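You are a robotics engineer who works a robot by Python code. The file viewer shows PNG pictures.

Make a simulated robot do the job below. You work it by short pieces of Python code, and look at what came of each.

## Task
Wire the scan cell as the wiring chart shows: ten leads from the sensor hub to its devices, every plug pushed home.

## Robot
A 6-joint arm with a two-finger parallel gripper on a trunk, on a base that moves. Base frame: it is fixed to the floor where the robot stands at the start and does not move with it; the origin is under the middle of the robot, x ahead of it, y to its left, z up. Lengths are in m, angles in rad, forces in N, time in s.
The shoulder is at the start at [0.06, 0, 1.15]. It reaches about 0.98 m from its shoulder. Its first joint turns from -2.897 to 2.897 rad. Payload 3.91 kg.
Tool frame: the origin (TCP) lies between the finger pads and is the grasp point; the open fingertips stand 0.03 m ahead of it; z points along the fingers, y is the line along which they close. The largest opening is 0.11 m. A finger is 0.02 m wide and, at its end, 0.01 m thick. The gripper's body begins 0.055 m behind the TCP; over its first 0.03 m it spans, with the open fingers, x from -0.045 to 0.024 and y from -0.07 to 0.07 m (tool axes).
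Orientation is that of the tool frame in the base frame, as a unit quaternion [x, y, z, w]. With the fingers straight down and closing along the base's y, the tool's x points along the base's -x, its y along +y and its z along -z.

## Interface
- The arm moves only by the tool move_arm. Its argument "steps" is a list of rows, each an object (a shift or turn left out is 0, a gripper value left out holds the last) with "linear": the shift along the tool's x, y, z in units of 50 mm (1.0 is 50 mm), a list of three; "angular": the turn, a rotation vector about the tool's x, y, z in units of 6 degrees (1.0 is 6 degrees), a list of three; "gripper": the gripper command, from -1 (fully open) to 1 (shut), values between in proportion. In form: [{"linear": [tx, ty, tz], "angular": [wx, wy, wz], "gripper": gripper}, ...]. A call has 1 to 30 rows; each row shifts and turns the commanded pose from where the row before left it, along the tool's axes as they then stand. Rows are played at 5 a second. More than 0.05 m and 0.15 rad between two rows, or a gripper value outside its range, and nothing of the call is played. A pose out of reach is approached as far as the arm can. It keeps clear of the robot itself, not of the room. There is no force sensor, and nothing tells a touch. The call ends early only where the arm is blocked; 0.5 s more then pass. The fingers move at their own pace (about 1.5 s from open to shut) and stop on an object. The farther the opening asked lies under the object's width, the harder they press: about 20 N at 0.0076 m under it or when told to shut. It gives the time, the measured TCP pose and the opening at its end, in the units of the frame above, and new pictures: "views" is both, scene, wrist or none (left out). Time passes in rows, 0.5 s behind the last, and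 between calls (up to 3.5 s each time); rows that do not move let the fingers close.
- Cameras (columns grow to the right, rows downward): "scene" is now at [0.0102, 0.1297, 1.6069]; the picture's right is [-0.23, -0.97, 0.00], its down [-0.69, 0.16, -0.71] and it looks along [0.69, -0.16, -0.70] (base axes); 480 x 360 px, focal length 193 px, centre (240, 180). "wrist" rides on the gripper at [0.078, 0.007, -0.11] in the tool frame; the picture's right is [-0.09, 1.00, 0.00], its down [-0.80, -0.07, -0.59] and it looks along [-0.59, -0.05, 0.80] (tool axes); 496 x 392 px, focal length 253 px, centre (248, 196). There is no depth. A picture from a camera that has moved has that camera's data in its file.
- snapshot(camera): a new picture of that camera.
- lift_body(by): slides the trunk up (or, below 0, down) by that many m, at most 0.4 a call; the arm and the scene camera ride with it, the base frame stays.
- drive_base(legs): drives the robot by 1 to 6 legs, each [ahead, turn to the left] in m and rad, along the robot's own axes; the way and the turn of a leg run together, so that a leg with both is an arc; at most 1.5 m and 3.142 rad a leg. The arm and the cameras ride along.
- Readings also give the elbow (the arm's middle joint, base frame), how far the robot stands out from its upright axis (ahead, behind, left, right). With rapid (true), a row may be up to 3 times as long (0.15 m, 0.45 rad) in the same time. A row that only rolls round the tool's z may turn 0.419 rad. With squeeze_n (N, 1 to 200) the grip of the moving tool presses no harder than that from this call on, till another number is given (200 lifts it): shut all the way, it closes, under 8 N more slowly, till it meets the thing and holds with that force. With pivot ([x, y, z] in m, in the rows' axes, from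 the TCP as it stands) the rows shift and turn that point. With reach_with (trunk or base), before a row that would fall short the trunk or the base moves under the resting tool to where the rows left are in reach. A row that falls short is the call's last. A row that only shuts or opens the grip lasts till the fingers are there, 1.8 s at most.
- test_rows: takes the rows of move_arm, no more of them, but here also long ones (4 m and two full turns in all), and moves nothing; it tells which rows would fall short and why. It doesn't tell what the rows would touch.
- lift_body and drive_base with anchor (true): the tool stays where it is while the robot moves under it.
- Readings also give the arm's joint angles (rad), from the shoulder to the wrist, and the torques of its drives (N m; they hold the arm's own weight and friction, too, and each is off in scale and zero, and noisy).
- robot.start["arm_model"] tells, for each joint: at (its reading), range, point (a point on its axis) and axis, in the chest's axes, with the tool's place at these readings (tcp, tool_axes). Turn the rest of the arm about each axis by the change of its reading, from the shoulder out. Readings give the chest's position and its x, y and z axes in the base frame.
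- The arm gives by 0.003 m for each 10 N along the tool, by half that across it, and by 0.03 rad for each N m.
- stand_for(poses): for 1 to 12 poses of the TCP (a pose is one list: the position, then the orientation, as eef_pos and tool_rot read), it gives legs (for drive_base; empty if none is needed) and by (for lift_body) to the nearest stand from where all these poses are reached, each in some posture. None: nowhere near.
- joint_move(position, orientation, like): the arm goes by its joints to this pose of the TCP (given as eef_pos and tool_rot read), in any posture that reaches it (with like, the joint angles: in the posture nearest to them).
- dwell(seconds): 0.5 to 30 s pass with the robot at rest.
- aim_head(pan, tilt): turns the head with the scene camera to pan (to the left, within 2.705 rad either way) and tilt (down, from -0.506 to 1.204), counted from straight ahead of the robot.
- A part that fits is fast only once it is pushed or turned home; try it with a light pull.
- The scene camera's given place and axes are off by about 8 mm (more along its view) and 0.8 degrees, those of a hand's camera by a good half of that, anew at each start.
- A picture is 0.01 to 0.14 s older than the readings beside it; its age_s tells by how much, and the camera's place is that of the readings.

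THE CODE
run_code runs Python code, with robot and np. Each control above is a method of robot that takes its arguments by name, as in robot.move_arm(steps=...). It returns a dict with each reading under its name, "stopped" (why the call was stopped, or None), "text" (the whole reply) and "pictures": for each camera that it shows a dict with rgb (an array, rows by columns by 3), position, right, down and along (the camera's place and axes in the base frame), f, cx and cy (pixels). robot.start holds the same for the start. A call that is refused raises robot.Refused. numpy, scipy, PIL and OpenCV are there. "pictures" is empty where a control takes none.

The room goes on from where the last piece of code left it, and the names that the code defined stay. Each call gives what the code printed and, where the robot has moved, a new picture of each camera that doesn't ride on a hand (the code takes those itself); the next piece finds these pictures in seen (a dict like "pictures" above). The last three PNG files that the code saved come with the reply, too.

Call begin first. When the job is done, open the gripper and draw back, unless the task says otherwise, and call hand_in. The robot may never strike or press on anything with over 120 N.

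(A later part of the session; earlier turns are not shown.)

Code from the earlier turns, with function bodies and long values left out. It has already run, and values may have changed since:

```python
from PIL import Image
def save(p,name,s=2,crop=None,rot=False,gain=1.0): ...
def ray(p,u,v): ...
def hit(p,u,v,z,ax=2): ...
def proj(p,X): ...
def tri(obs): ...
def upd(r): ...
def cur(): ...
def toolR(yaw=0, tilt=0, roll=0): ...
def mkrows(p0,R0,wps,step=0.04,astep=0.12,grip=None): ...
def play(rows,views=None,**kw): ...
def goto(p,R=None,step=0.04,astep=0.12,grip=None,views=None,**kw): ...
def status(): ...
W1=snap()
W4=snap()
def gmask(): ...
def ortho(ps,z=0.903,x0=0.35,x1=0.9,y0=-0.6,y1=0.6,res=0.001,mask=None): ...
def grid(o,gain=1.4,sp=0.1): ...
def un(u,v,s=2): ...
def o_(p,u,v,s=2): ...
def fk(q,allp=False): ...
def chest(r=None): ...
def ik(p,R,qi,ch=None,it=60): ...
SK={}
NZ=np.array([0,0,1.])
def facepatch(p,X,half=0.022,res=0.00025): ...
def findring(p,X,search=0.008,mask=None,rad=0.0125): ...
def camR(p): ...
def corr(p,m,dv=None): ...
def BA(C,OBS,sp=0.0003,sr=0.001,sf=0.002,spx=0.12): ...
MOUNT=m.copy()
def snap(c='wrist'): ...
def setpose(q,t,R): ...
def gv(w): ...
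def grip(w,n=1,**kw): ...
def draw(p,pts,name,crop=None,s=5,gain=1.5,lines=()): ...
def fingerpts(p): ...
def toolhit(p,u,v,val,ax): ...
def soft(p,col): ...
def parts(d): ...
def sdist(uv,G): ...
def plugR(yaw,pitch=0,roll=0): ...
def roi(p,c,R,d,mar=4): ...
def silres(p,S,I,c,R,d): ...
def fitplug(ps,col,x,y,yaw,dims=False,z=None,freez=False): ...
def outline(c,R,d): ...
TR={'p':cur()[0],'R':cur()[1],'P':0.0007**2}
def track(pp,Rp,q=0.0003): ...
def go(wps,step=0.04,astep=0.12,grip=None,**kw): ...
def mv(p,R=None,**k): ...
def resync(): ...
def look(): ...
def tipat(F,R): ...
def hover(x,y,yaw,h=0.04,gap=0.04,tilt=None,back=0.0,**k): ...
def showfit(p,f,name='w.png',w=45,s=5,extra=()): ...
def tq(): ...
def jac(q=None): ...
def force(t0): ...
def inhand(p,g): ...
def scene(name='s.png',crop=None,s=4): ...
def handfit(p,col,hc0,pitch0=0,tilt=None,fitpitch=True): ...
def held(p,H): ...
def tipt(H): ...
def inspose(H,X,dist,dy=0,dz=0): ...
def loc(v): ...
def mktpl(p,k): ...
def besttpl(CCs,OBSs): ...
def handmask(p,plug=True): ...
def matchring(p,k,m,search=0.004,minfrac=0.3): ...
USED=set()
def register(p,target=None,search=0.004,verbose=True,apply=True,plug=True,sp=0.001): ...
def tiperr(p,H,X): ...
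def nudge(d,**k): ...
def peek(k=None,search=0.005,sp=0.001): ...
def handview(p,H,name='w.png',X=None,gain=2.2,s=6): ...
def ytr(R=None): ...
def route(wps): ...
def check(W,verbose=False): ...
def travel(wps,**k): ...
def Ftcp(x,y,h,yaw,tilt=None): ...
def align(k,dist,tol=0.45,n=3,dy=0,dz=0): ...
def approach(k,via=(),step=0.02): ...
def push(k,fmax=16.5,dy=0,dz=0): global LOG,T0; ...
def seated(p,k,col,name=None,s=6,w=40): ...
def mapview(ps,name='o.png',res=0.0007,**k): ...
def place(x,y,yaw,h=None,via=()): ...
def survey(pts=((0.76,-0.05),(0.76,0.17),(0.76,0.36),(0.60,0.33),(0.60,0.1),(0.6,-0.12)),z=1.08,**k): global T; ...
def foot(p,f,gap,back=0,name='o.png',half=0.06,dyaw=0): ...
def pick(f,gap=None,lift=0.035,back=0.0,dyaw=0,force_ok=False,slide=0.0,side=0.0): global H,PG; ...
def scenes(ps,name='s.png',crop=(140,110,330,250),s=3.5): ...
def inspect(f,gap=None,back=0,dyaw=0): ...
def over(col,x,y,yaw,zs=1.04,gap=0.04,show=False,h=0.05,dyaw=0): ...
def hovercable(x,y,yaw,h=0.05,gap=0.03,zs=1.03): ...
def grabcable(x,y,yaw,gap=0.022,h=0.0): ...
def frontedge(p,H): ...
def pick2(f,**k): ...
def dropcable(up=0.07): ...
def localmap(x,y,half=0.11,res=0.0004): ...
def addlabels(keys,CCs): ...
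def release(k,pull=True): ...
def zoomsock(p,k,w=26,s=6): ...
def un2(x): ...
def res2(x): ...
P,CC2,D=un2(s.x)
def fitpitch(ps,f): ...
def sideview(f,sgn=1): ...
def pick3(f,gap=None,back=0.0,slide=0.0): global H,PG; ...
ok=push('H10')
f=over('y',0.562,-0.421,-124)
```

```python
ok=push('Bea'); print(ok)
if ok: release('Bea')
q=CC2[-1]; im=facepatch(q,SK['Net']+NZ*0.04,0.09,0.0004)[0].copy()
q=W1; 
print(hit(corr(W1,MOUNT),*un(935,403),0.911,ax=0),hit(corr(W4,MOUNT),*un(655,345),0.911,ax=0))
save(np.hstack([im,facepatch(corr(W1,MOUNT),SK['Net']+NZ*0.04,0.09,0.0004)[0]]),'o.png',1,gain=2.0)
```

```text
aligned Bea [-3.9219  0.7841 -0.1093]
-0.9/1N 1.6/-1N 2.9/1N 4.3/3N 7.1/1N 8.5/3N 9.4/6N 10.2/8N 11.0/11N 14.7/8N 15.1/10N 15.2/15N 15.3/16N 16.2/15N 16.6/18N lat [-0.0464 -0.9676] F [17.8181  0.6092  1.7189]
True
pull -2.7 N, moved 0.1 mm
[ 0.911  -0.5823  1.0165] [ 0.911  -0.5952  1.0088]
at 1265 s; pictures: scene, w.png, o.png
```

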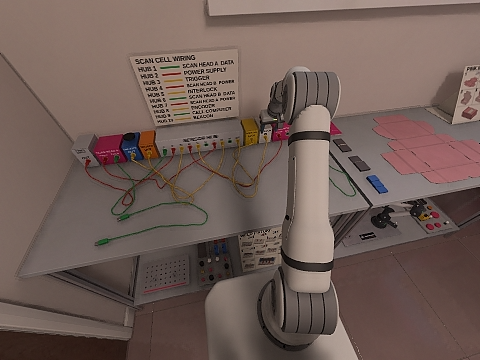

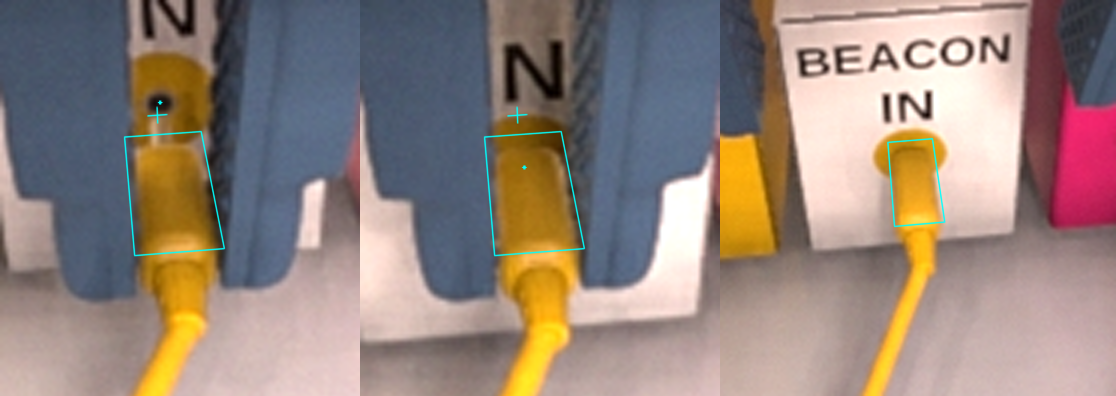

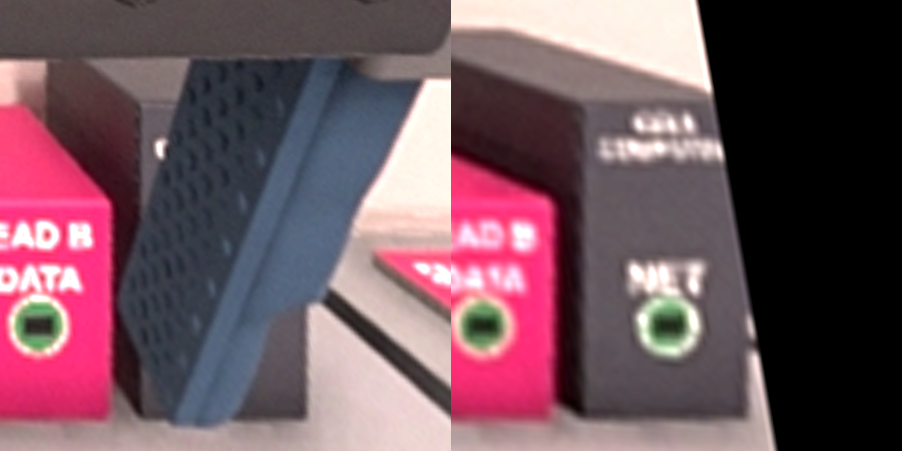

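```python
status(); print(sorted(USED))
f=over('g',0.826,-0.635,5); inspect(f,back=-0.003)
```

```text
t 1265.3 pos [ 0.8746 -0.4325  1.0066] z [ 0.3424 -0.0134 -0.9395] -x [ 0.939  -0.0301  0.3426] gap 0.0601 q [0.243, 0.733, 0.0, 1.333, 0.124, 0.738, -0.326]
['Adat', 'Apow', 'Bea', 'Bpow', 'Enc', 'H1', 'H10', 'H2', 'H3', 'H4', 'H5', 'H7', 'H8', 'Int', 'Sup', 'Trig']
fit [ 0.8231 -0.6348  0.8857] yaw 8.8 rms 0.07 q [0.571, 0.89, 0.0, 1.171, 0.297, 0.831, -0.867]
at 1268 s; pictures: scene, o.png
```

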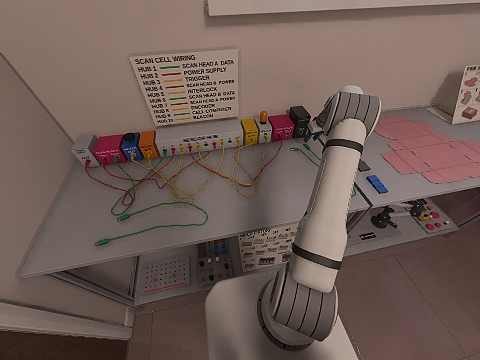

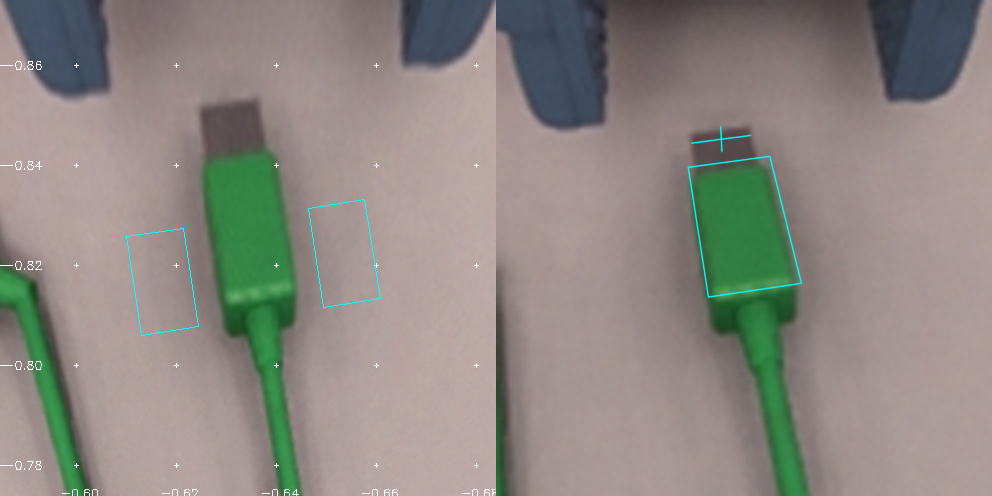

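```python
if pick2(f,back=-0.003): p=approach('Net'); status()
```

```text
grasp h 0.0033 s 0.0025 gap 0.0140 Fz -1.5
front edge 12.0 -> 11.8
aligned Net [-13.8579   0.6057   0.0268]
t 1277.8 pos [ 0.8567 -0.6301  0.9477] z [ 0.3424 -0.0102 -0.9395] -x [ 0.9389 -0.0347  0.3426] gap 0.014 q [0.522, 0.983, 0.0, 1.019, 0.232, 0.85, -0.653]
at 1278 s; pictures: scene, w.png
```

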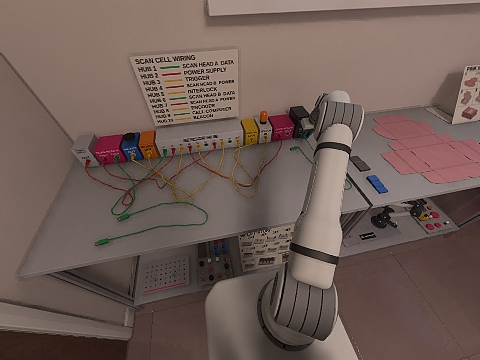

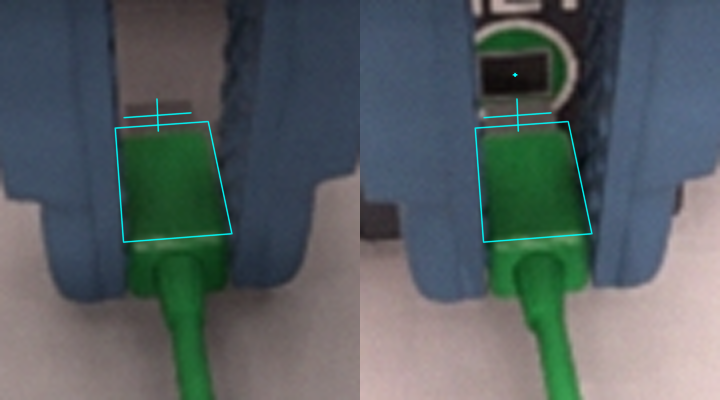

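```python
ok=push('Net'); print(ok)
if ok:
    release('Net'); survey(pts=((0.78,-0.56),(0.62,-0.56)),z=1.06,x0=0.42,x1=0.93,y0=-0.78,y1=-0.3,res=0.0007)
```

```text
aligned Net [-4.8403 -0.4301 -0.1268]
-1.2/0N 1.2/-2N 2.7/-1N 3.7/2N 6.5/1N 7.1/4N 8.3/6N 8.7/8N 11.7/6N 13.2/9N 13.4/10N 13.9/16N 14.1/17N lat [-0.2593 -0.6318] F [16.5751  1.1431  2.1639]
True
pull -2.9 N, moved 0.3 mm
at 1295 s; pictures: scene, w.png, o.png
```

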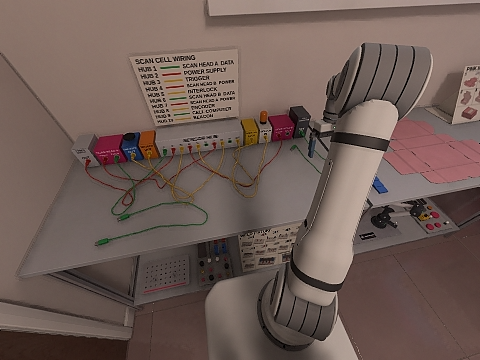

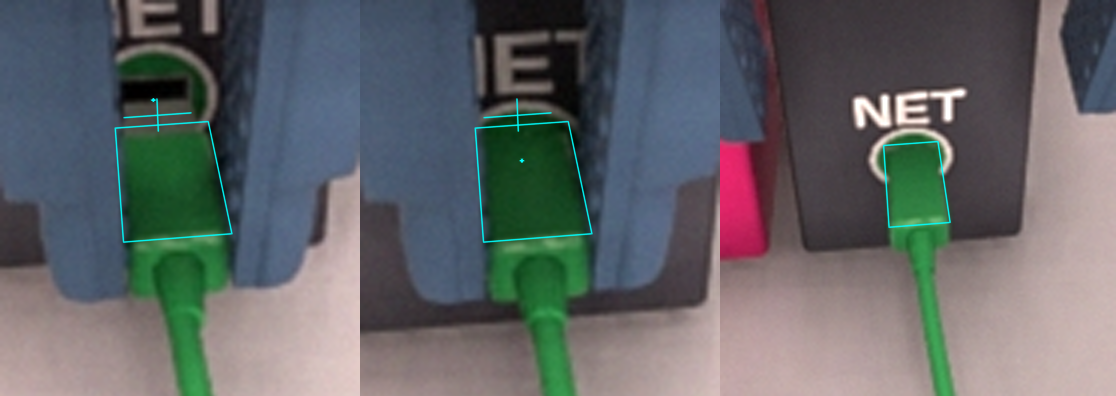

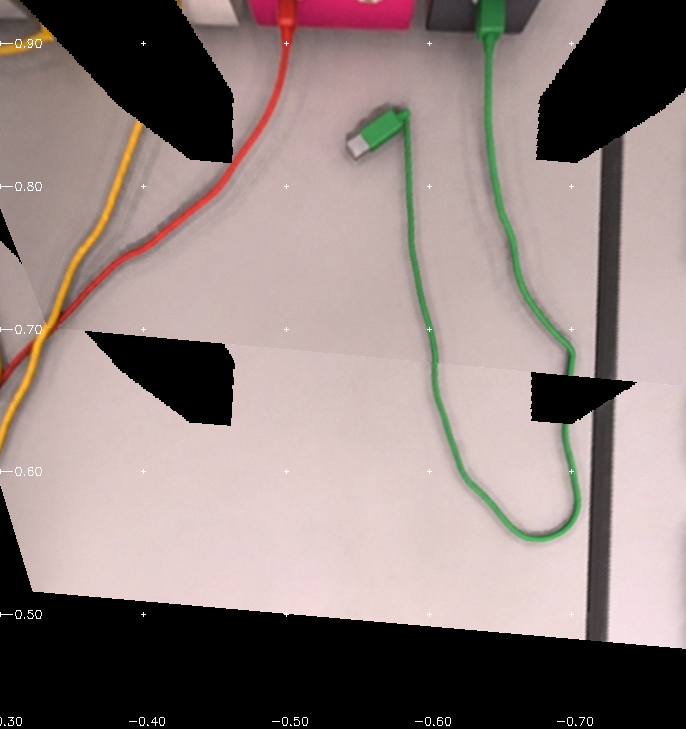

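```python
p=hovercable(0.745,-0.591,10)
```

```text
at 1297 s; pictures: scene, o.png
```

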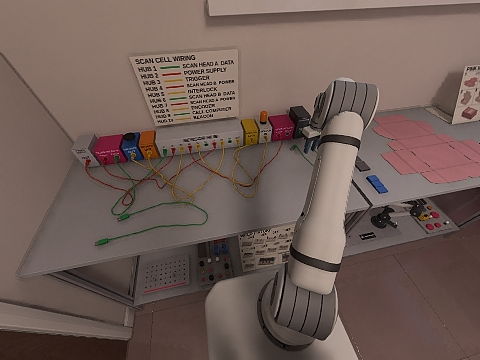

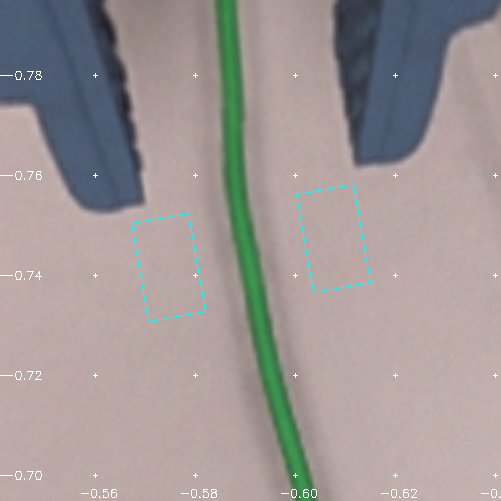

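```python
if grabcable(0.745,-0.590,10):
    travel([(Ftcp(0.72,-0.585,0.006,10,0),10,0),(Ftcp(0.635,-0.545,0.004,10,0),10,0)],step=0.008); dropcable()
    p=localmap(0.72,-0.56,half=0.13,res=0.0005)
```

```text
cable gap 0.0038 Fz -0.7
at 1308 s; pictures: scene, o.png
```

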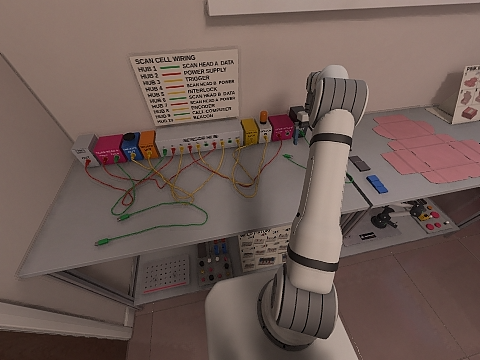

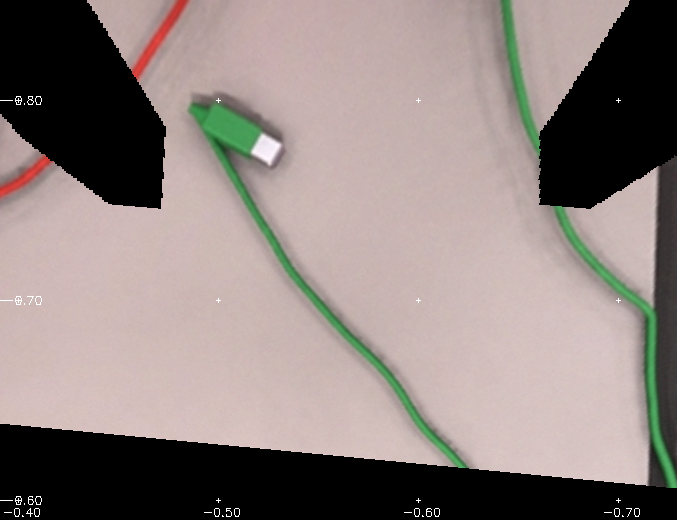

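```python
f=over('g',0.785,-0.508,-120); inspect(f,gap=0.021,back=0.026)
```

```text
fit [ 0.785  -0.5052  0.8857] yaw -119.3 rms 0.16 q [0.244, 0.845, 0.0, 1.257, -0.372, 1.148, 1.981]
at 1313 s; pictures: scene, o.png
```

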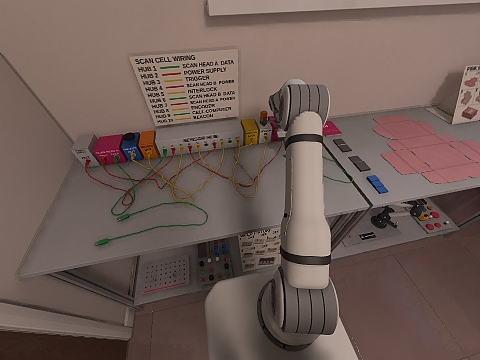

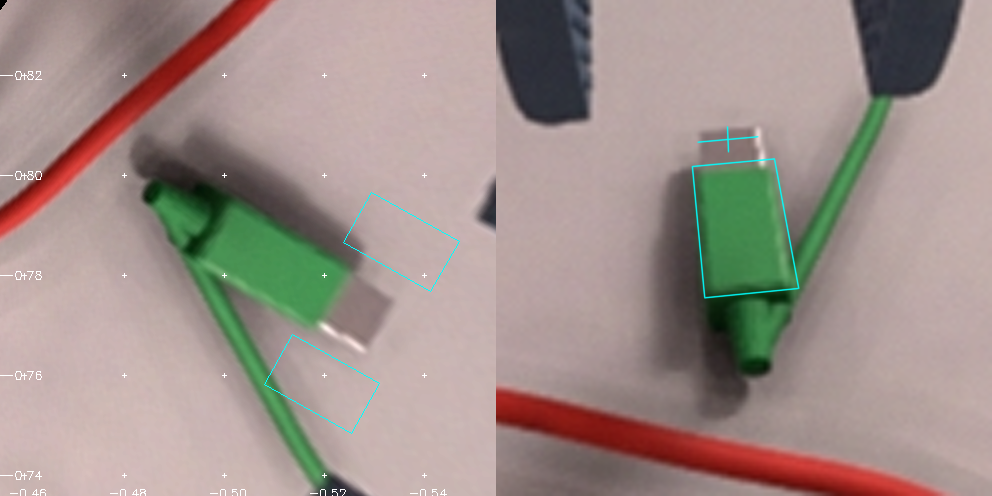

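```python
r=pick(f,gap=0.021,back=0.026,slide=0.012,lift=0.006)
if r:
    piv=f['c']-f['R'].apply([0.026,0,0])+[-0.012,-0.012,0]
    w=[]
    for ya in (-100,-75,-48):
        c=piv+plugR(ya).apply([0.052,0,0]); w.append((Ftcp(c[0],c[1],0.009,ya),ya,20))
    travel(w,step=0.01); mv(Ftcp(c[0],c[1],0.0038,ya),step=0.004); grip(0.024,n=2); mv(TR['p']+[0,0,0.045],step=0.015)
    c=piv+plugR(ya).apply([0.026,0,0])
    f=over('g',c[0],c[1],ya); inspect(f)
```

```text
grasp h 0.0033 s -0.0266 gap 0.0107 Fz -0.1
fit [ 0.8022 -0.5068  0.8857] yaw -69.3 rms 0.18 q [0.307, 0.689, 0.0, 1.559, -0.283, 0.602, 0.703]
at 1325 s; pictures: scene, w.png, o.png
```

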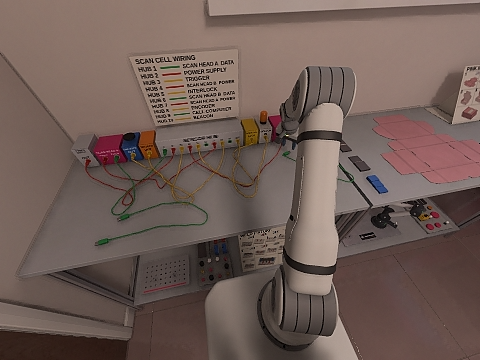

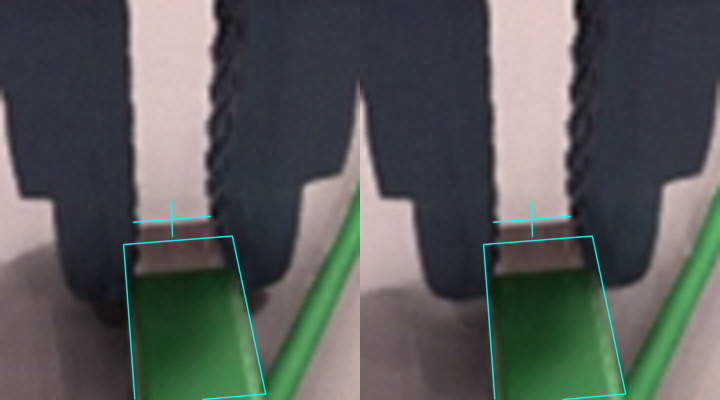

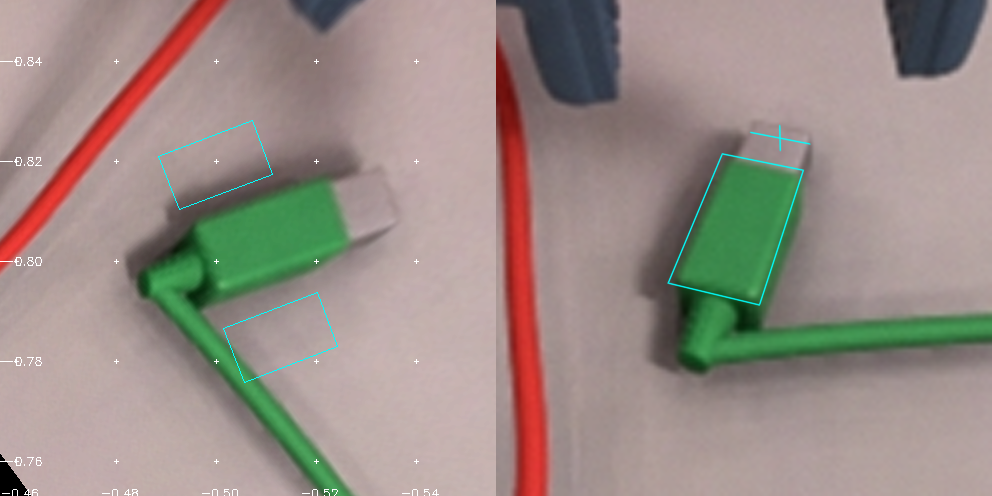

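```python
f=over('g',*f['c'][:2],f['yaw'])
if pick2(f,gap=0.022,back=0.002,slide=0.01):
    p=approach('H9',via=[([0.74,-0.49,1.06],-40,20),([0.66,-0.36,1.12],-2,20),([0.78,-0.26,1.06],-2,20)])
```

```text
fit [ 0.8023 -0.5063  0.8857] yaw -70.2 rms 0.18 q [0.257, 0.723, 0.0, 1.497, -0.414, 0.745, 1.199]
grasp h 0.0034 s -0.0021 gap 0.0141 Fz -0.1
front edge 11.4 -> 11.2
aligned H9 [-12.8693   0.1737   0.4019]
at 1344 s; pictures: scene, w.png
```

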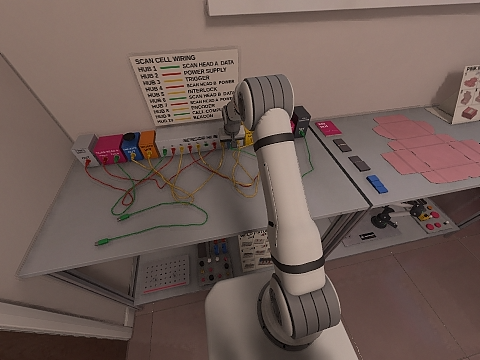

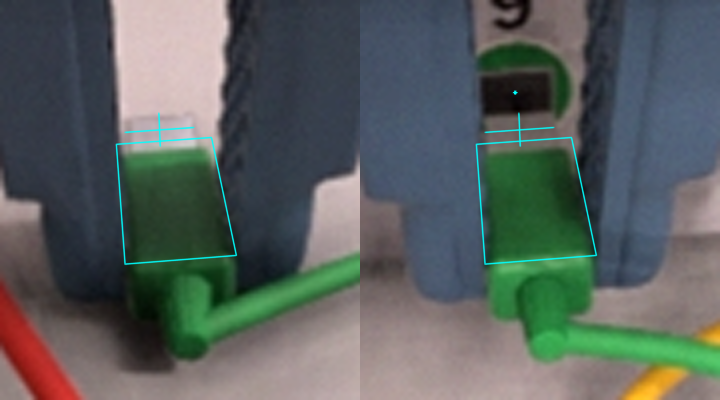

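```python
ok=push('H9'); print(ok)
if ok:
    release('H9'); survey(pts=((0.76,-0.45),(0.74,-0.15),(0.60,-0.05),(0.58,0.18)),z=1.06,x0=0.42,x1=0.93,y0=-0.74,y1=0.38,res=0.0009)
```

```text
aligned H9 [-4.9851 -0.0003 -0.1482]
-1.7/0N 0.7/-0N 2.7/-2N 3.6/2N 4.5/4N 6.8/4N 7.8/7N 8.7/10N 11.2/7N 13.2/8N 13.4/12N 13.4/14N 13.5/17N lat [ 0.0298 -0.5912] F [16.7866  0.4138  1.8554]
True
pull -3.2 N, moved 0.2 mm
at 1365 s; pictures: scene, w.png, o.png
```

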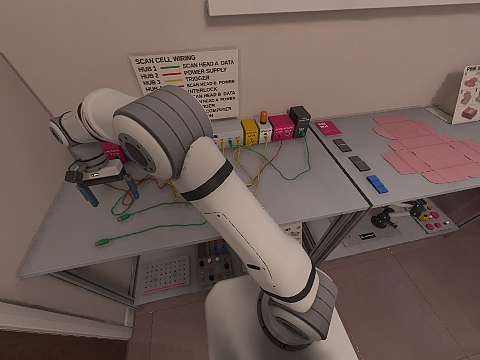

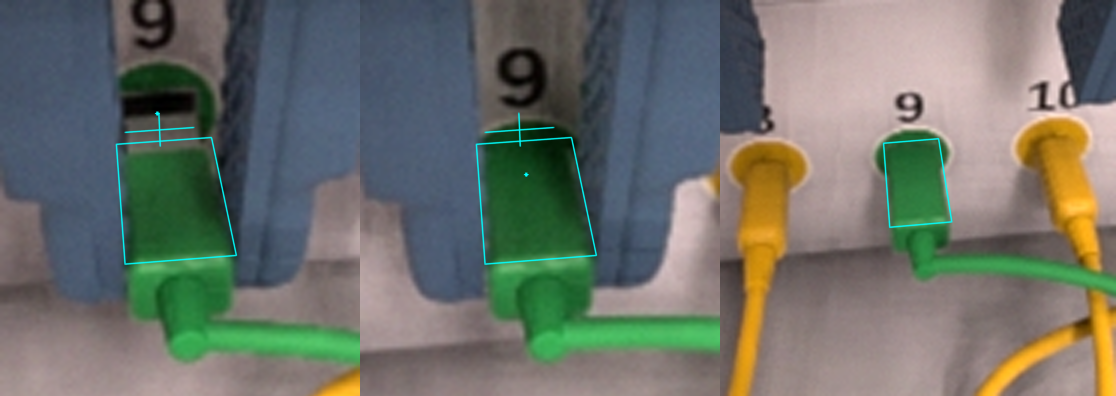

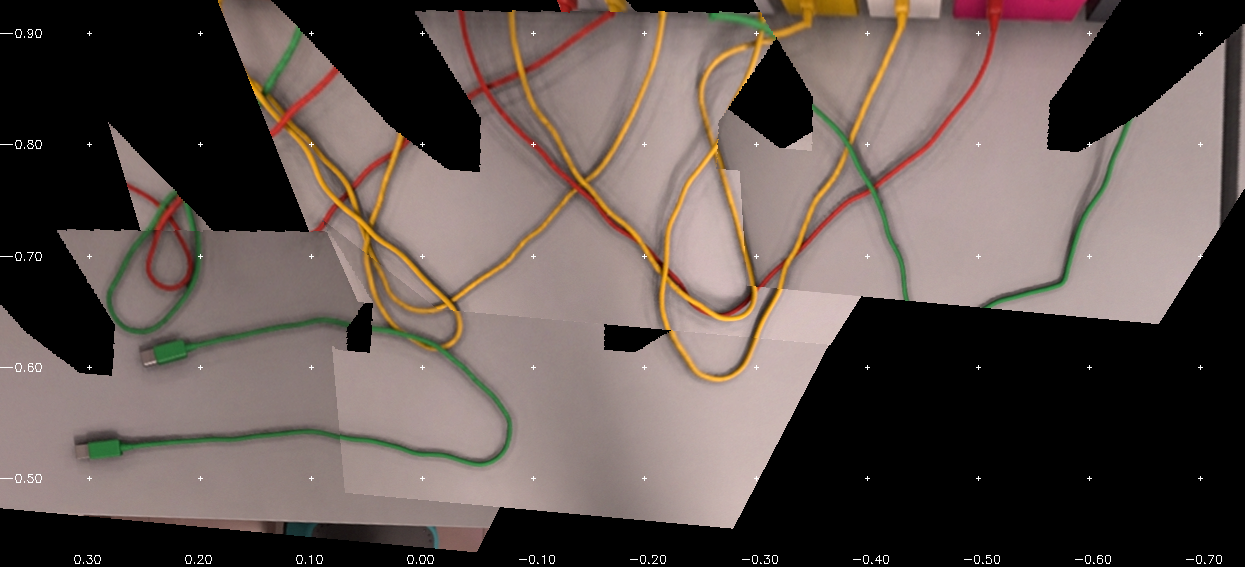

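```python
f=over('g',0.612,0.227,100); inspect(f,gap=0.023)
```

```text
fit [0.6139 0.2255 0.8857] yaw 104.9 rms 0.08 q [-0.78, 0.686, 0.0, 1.571, 0.442, 0.742, -1.311]
at 1369 s; pictures: scene, o.png
```

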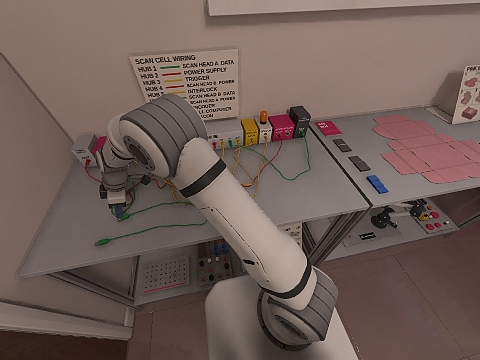

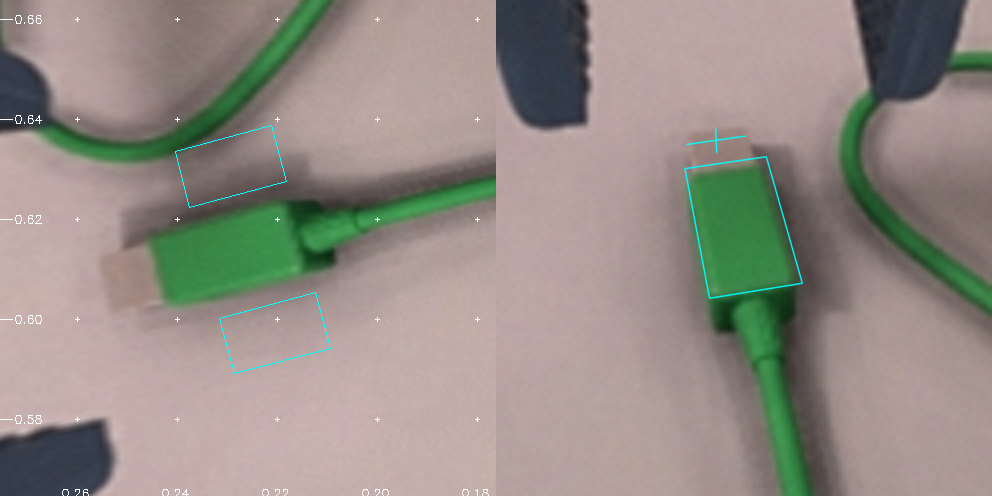

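```python
if pick2(f,gap=0.022,back=-0.001):
    p=approach('H6',via=[([0.60,0.18,1.10],80,20),([0.62,-0.02,1.20],20,20),([0.78,-0.13,1.10],-2,20)])
```

```text
grasp h 0.0033 s 0.0007 gap 0.0138 Fz 0.6
front edge 12.0 -> 12.0
aligned H6 [-13.4921   0.586    0.226 ]
at 1386 s; pictures: scene, w.png
```

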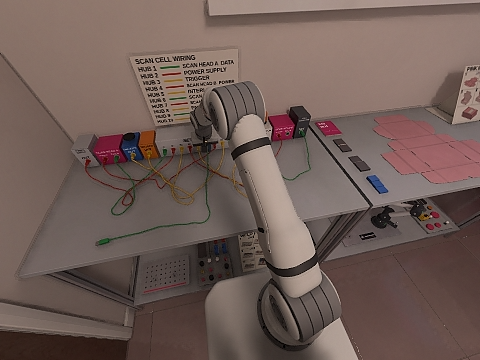

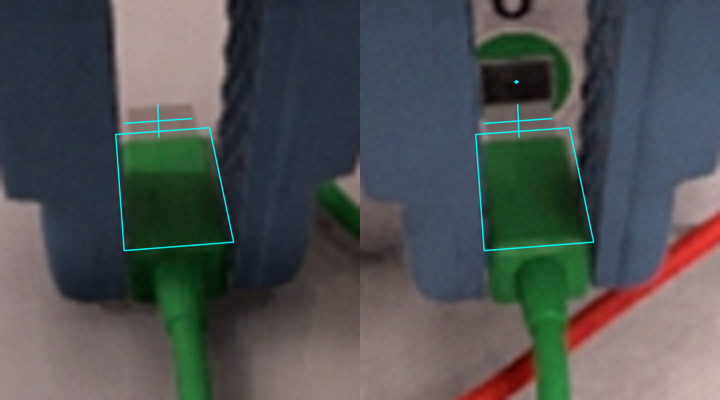

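```python
ok=push('H6'); print(ok)
if ok:
    release('H6'); f=over('g',0.526,0.285,93); inspect(f,back=-0.003)
```

```text
aligned H6 [-4.536  -0.0763  0.0503]
-1.0/-2N 0.8/-0N 1.8/2N 3.2/1N 5.8/2N 6.5/5N 7.2/7N 7.9/9N 10.8/5N 12.2/8N 12.6/13N 12.6/15N 12.6/16N 13.8/15N 15.2/14N lat [ 0.0763 -0.5557] F [14.4767  0.0542  3.9018]
True
pull -4.0 N, moved 0.3 mm
fit [0.5277 0.281  0.8857] yaw 95.3 rms 0.06 q [-0.969, 0.637, 0.0, 1.662, 0.389, 0.607, -0.991]
at 1405 s; pictures: scene, w.png, o.png
```

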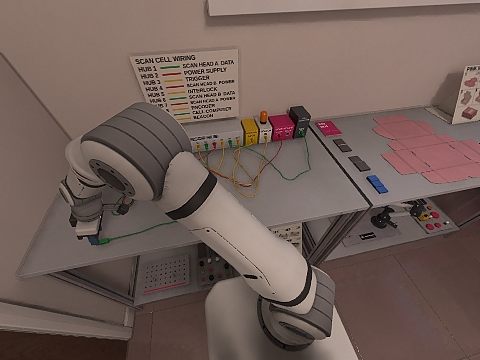

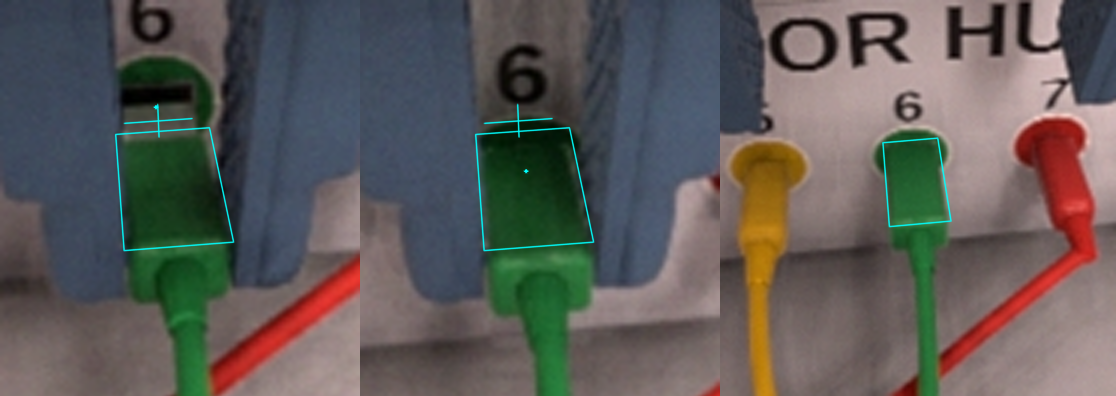

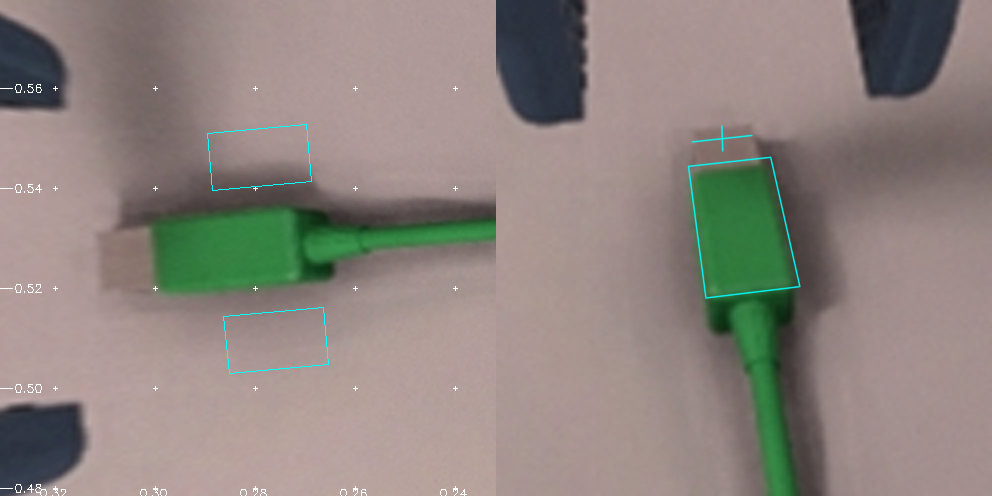

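```python
if pick2(f,back=-0.003):
    p=approach('Bdat',via=[([0.55,0.20,1.12],80,20),([0.56,-0.13,1.30],20,20),([0.62,-0.48,1.16],-2,20),([0.77,-0.555,1.04],-2,20)])
    scenes([snap('scene')],crop=(150,100,340,240),s=4)
```

```text
grasp h 0.0028 s 0.0029 gap 0.0139 Fz -1.2
front edge 12.0 -> 12.0
off target by 0.0052 [0.003  0.0017 0.004 ]
aligned Bdat [-13.76    -0.2518  -0.3381]
at 1428 s; pictures: scene, w.png, s.png
```

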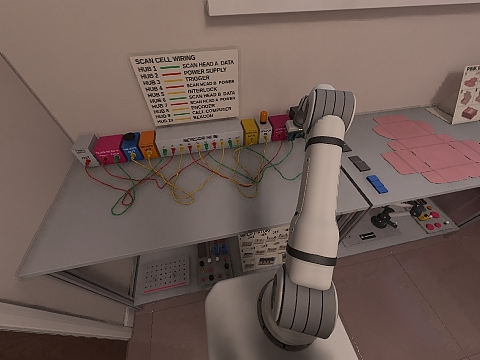

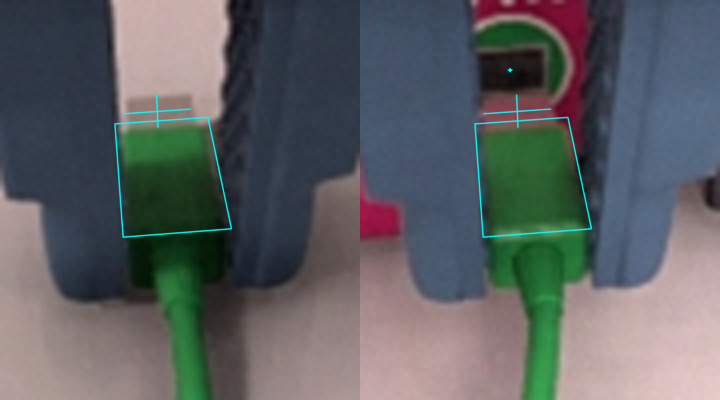

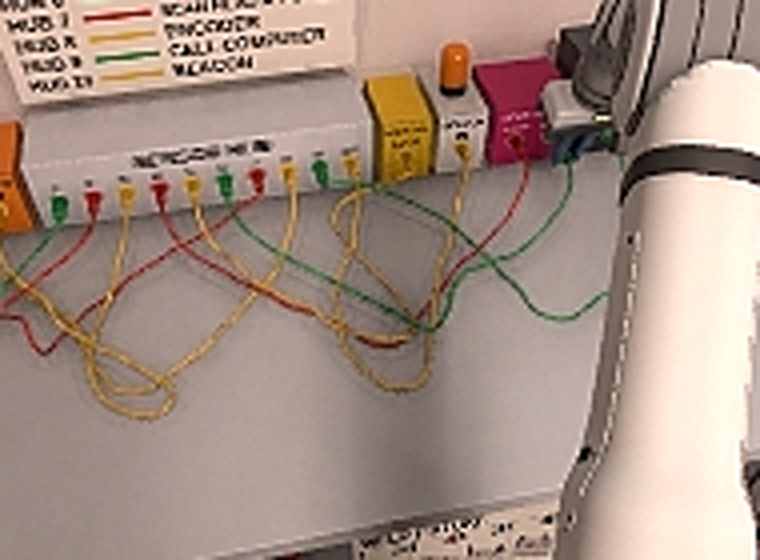

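```python
ok=push('Bdat'); print(ok)
if ok:
    release('Bdat')
    travel([([0.80,-0.55,1.08],0,15)],grip=0.11)
    ims={}
    for ks,pos,ya in ((['Net','Bdat'],[0.825,-0.57,1.06],-60),(['Bpow','Bea'],[0.85,-0.48,1.05],-70),(['Int','H10'],[0.86,-0.35,1.05],-75),(['H9','H8','H7'],[0.87,-0.23,1.04],-75),(['H6','H5','H4'],[0.87,-0.11,1.04],-75)):
        travel([(pos,ya,8)]);p=look()
        for k in ks: ims[k]=zoomsock(p,k,w=24,s=6)
    L=list(ims.values()); Image.fromarray(np.vstack([np.hstack(L[i:i+4]) for i in (0,4,8)])).save('o.png')
```

```text
aligned Bdat [-4.6257 -0.3964 -0.3459]
-1.3/1N 0.5/-0N 1.9/3N 3.0/3N 5.5/5N 6.1/7N 7.1/9N 7.8/11N 11.7/9N 11.9/12N 12.0/14N 12.0/17N lat [-0.103   0.1723] F [17.2124  1.5512  1.1795]
True
pull -2.1 N, moved 0.1 mm
at 1449 s; pictures: scene, w.png, o.png
```

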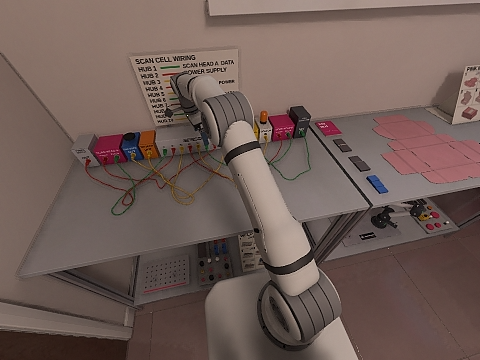

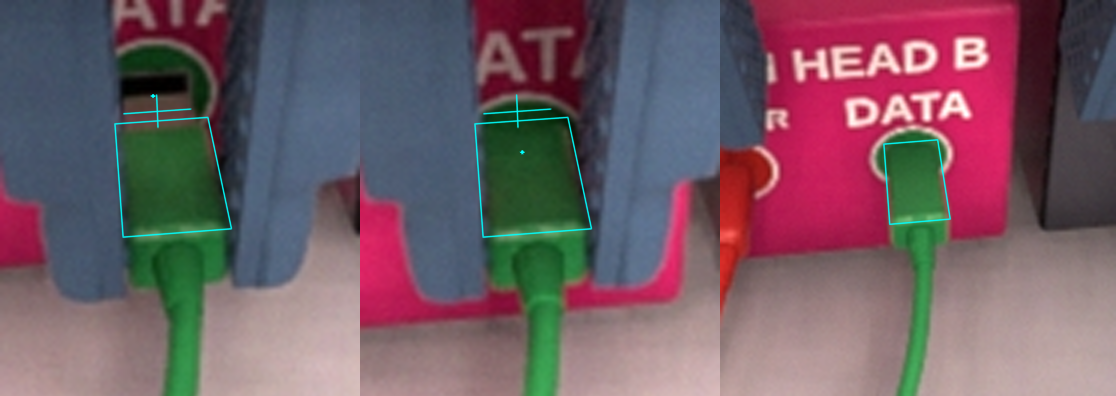

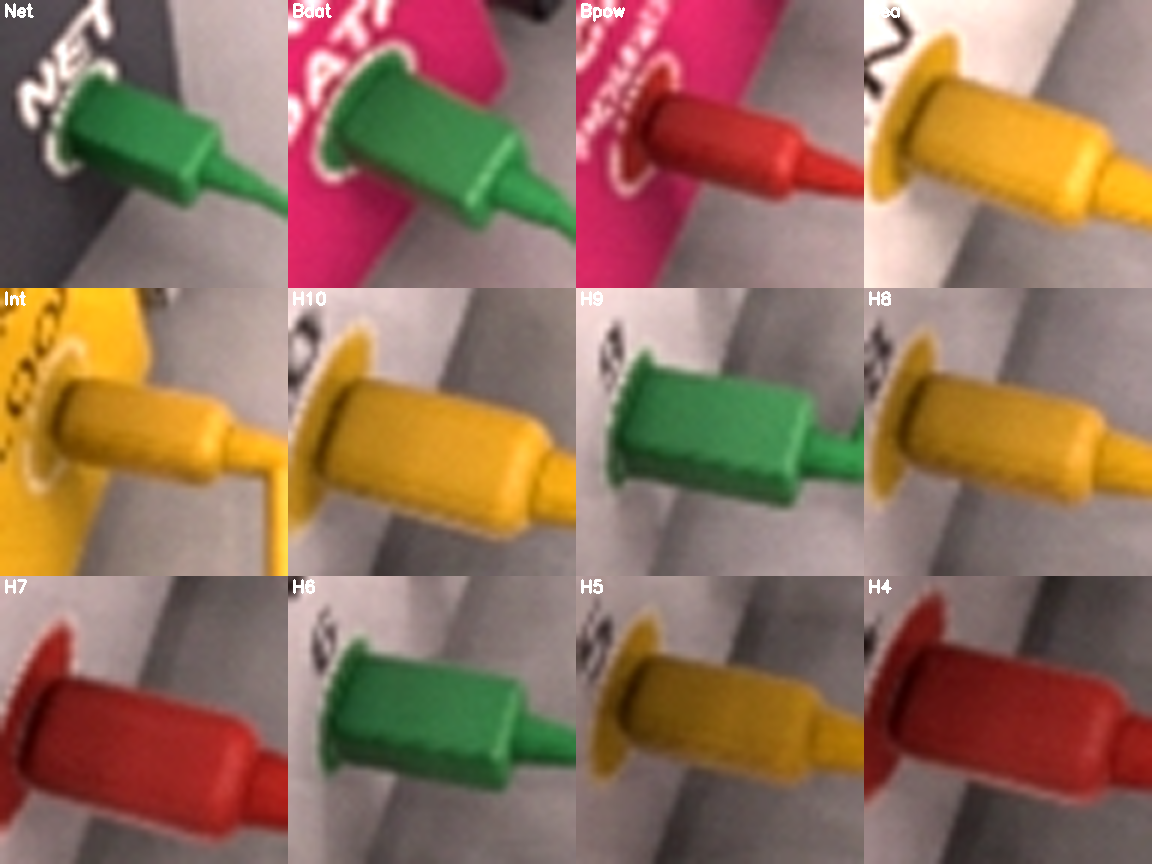

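```python
travel([([0.76,-0.1,1.12],0,10)],grip=0.11)
T=[]
for x,y in ((0.74,0.20),(0.62,0.24),(0.62,0.0),(0.78,0.02),(0.78,-0.2),(0.62,-0.25),(0.62,-0.5),(0.78,-0.42)):
    travel([([x,y,1.13],0,8 if x>0.7 else 0)]);T.append(look())
mapview(T,res=0.0009,x0=0.52,x1=1.02,y0=-0.72,y1=0.52)
travel([([0.74,0.0,1.08],20,25),([0.76,0.24,1.03],25,30)]);p=look();save(p,'w.png',2.5,rot=True,crop=(0,90,496,250),gain=1.6)
travel([([0.60,0.0,1.2],0,10),([0.45,-0.55,1.25],0,0)]);upd(robot.dwell(seconds=3));status()
save(snap('scene'),'s.png',4,crop=(60,40,400,260),gain=1.5)
```

```text
off target by 0.0044 [ 0.0004 -0.001   0.0043]
t 1476.9 pos [ 0.4511 -0.5515  1.2477] z [ 0.006  0.004 -1.   ] -x [1.    0.006 0.006] gap 0.1101 q [0.815, -0.03, 0.0, 1.749, 0.005, 1.421, -0.86]
at 1477 s; pictures: scene, o.png, w.png, s.png
```

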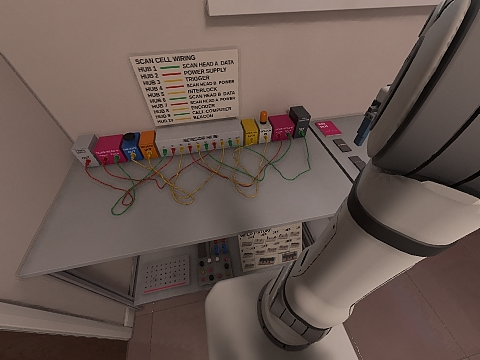

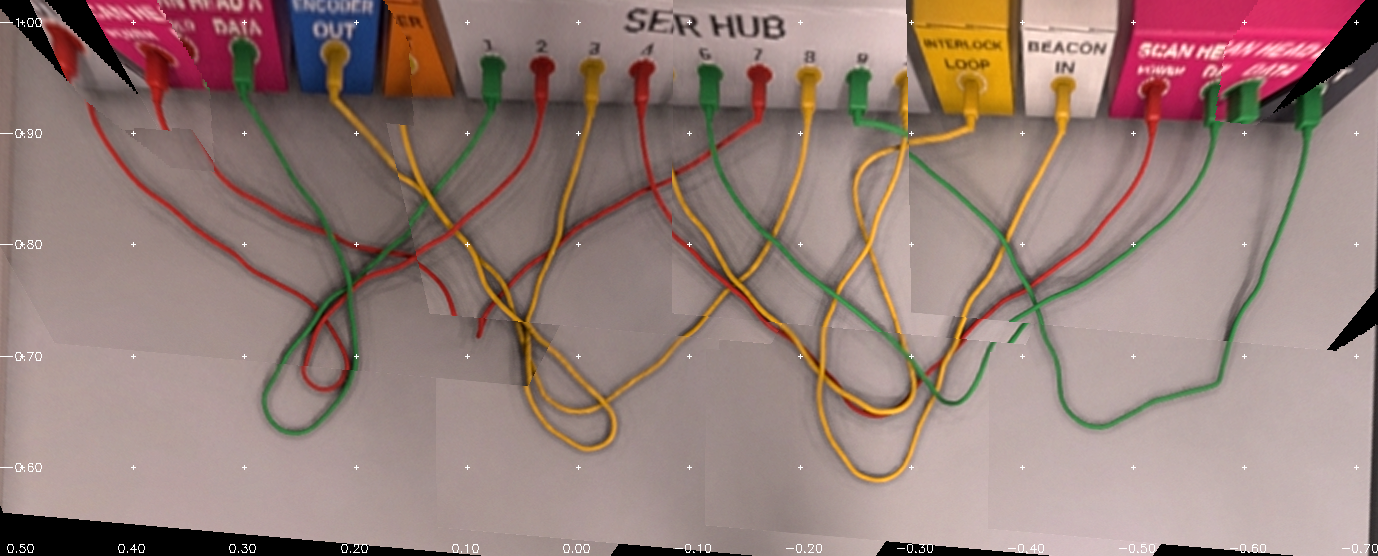

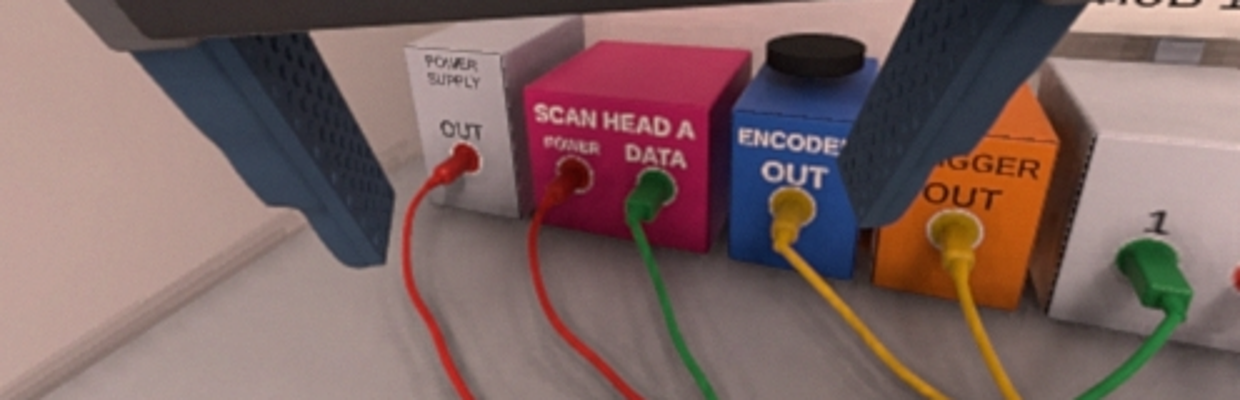

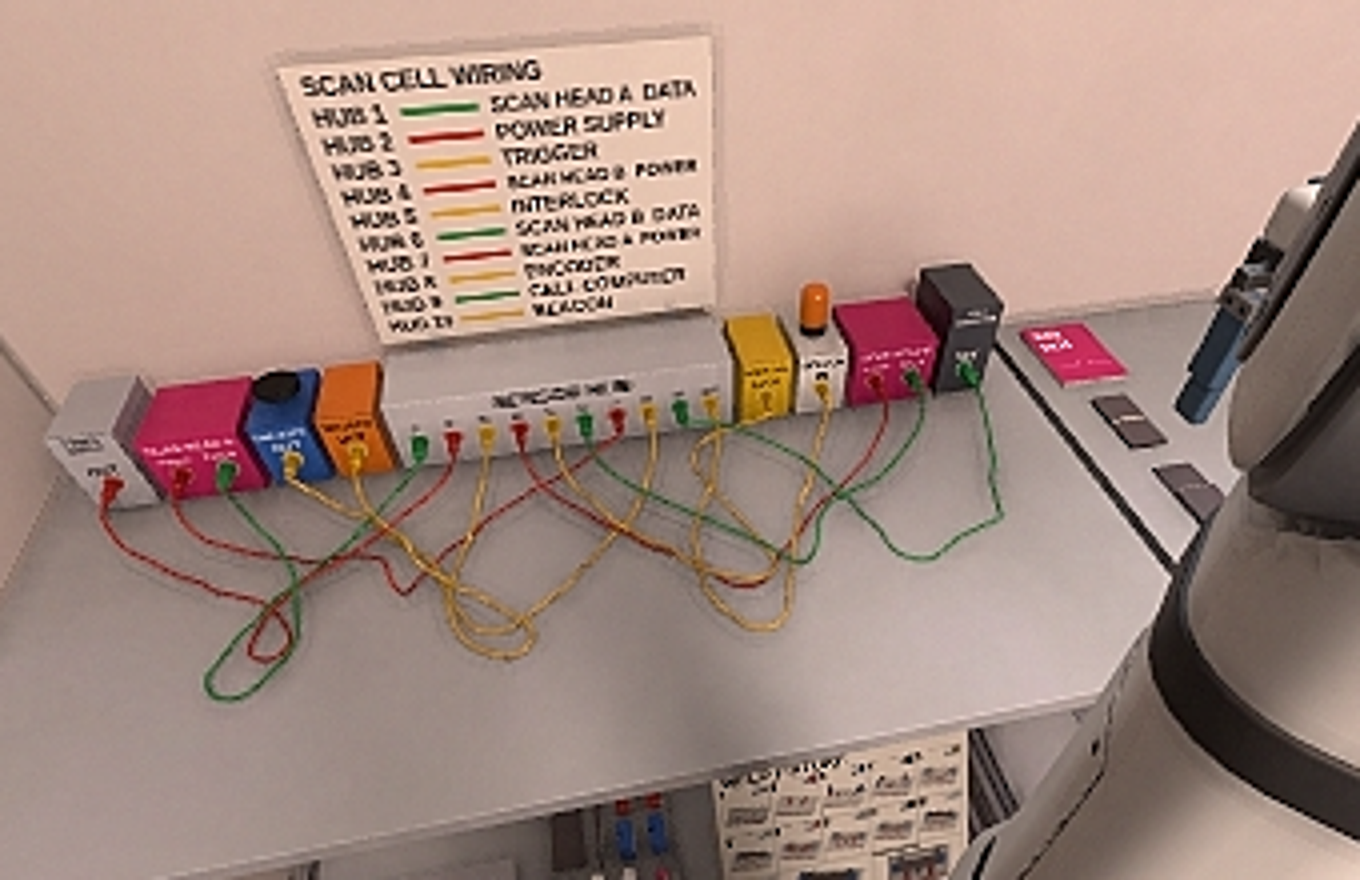

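Request:
hand_in()

```text
Handed in.
```

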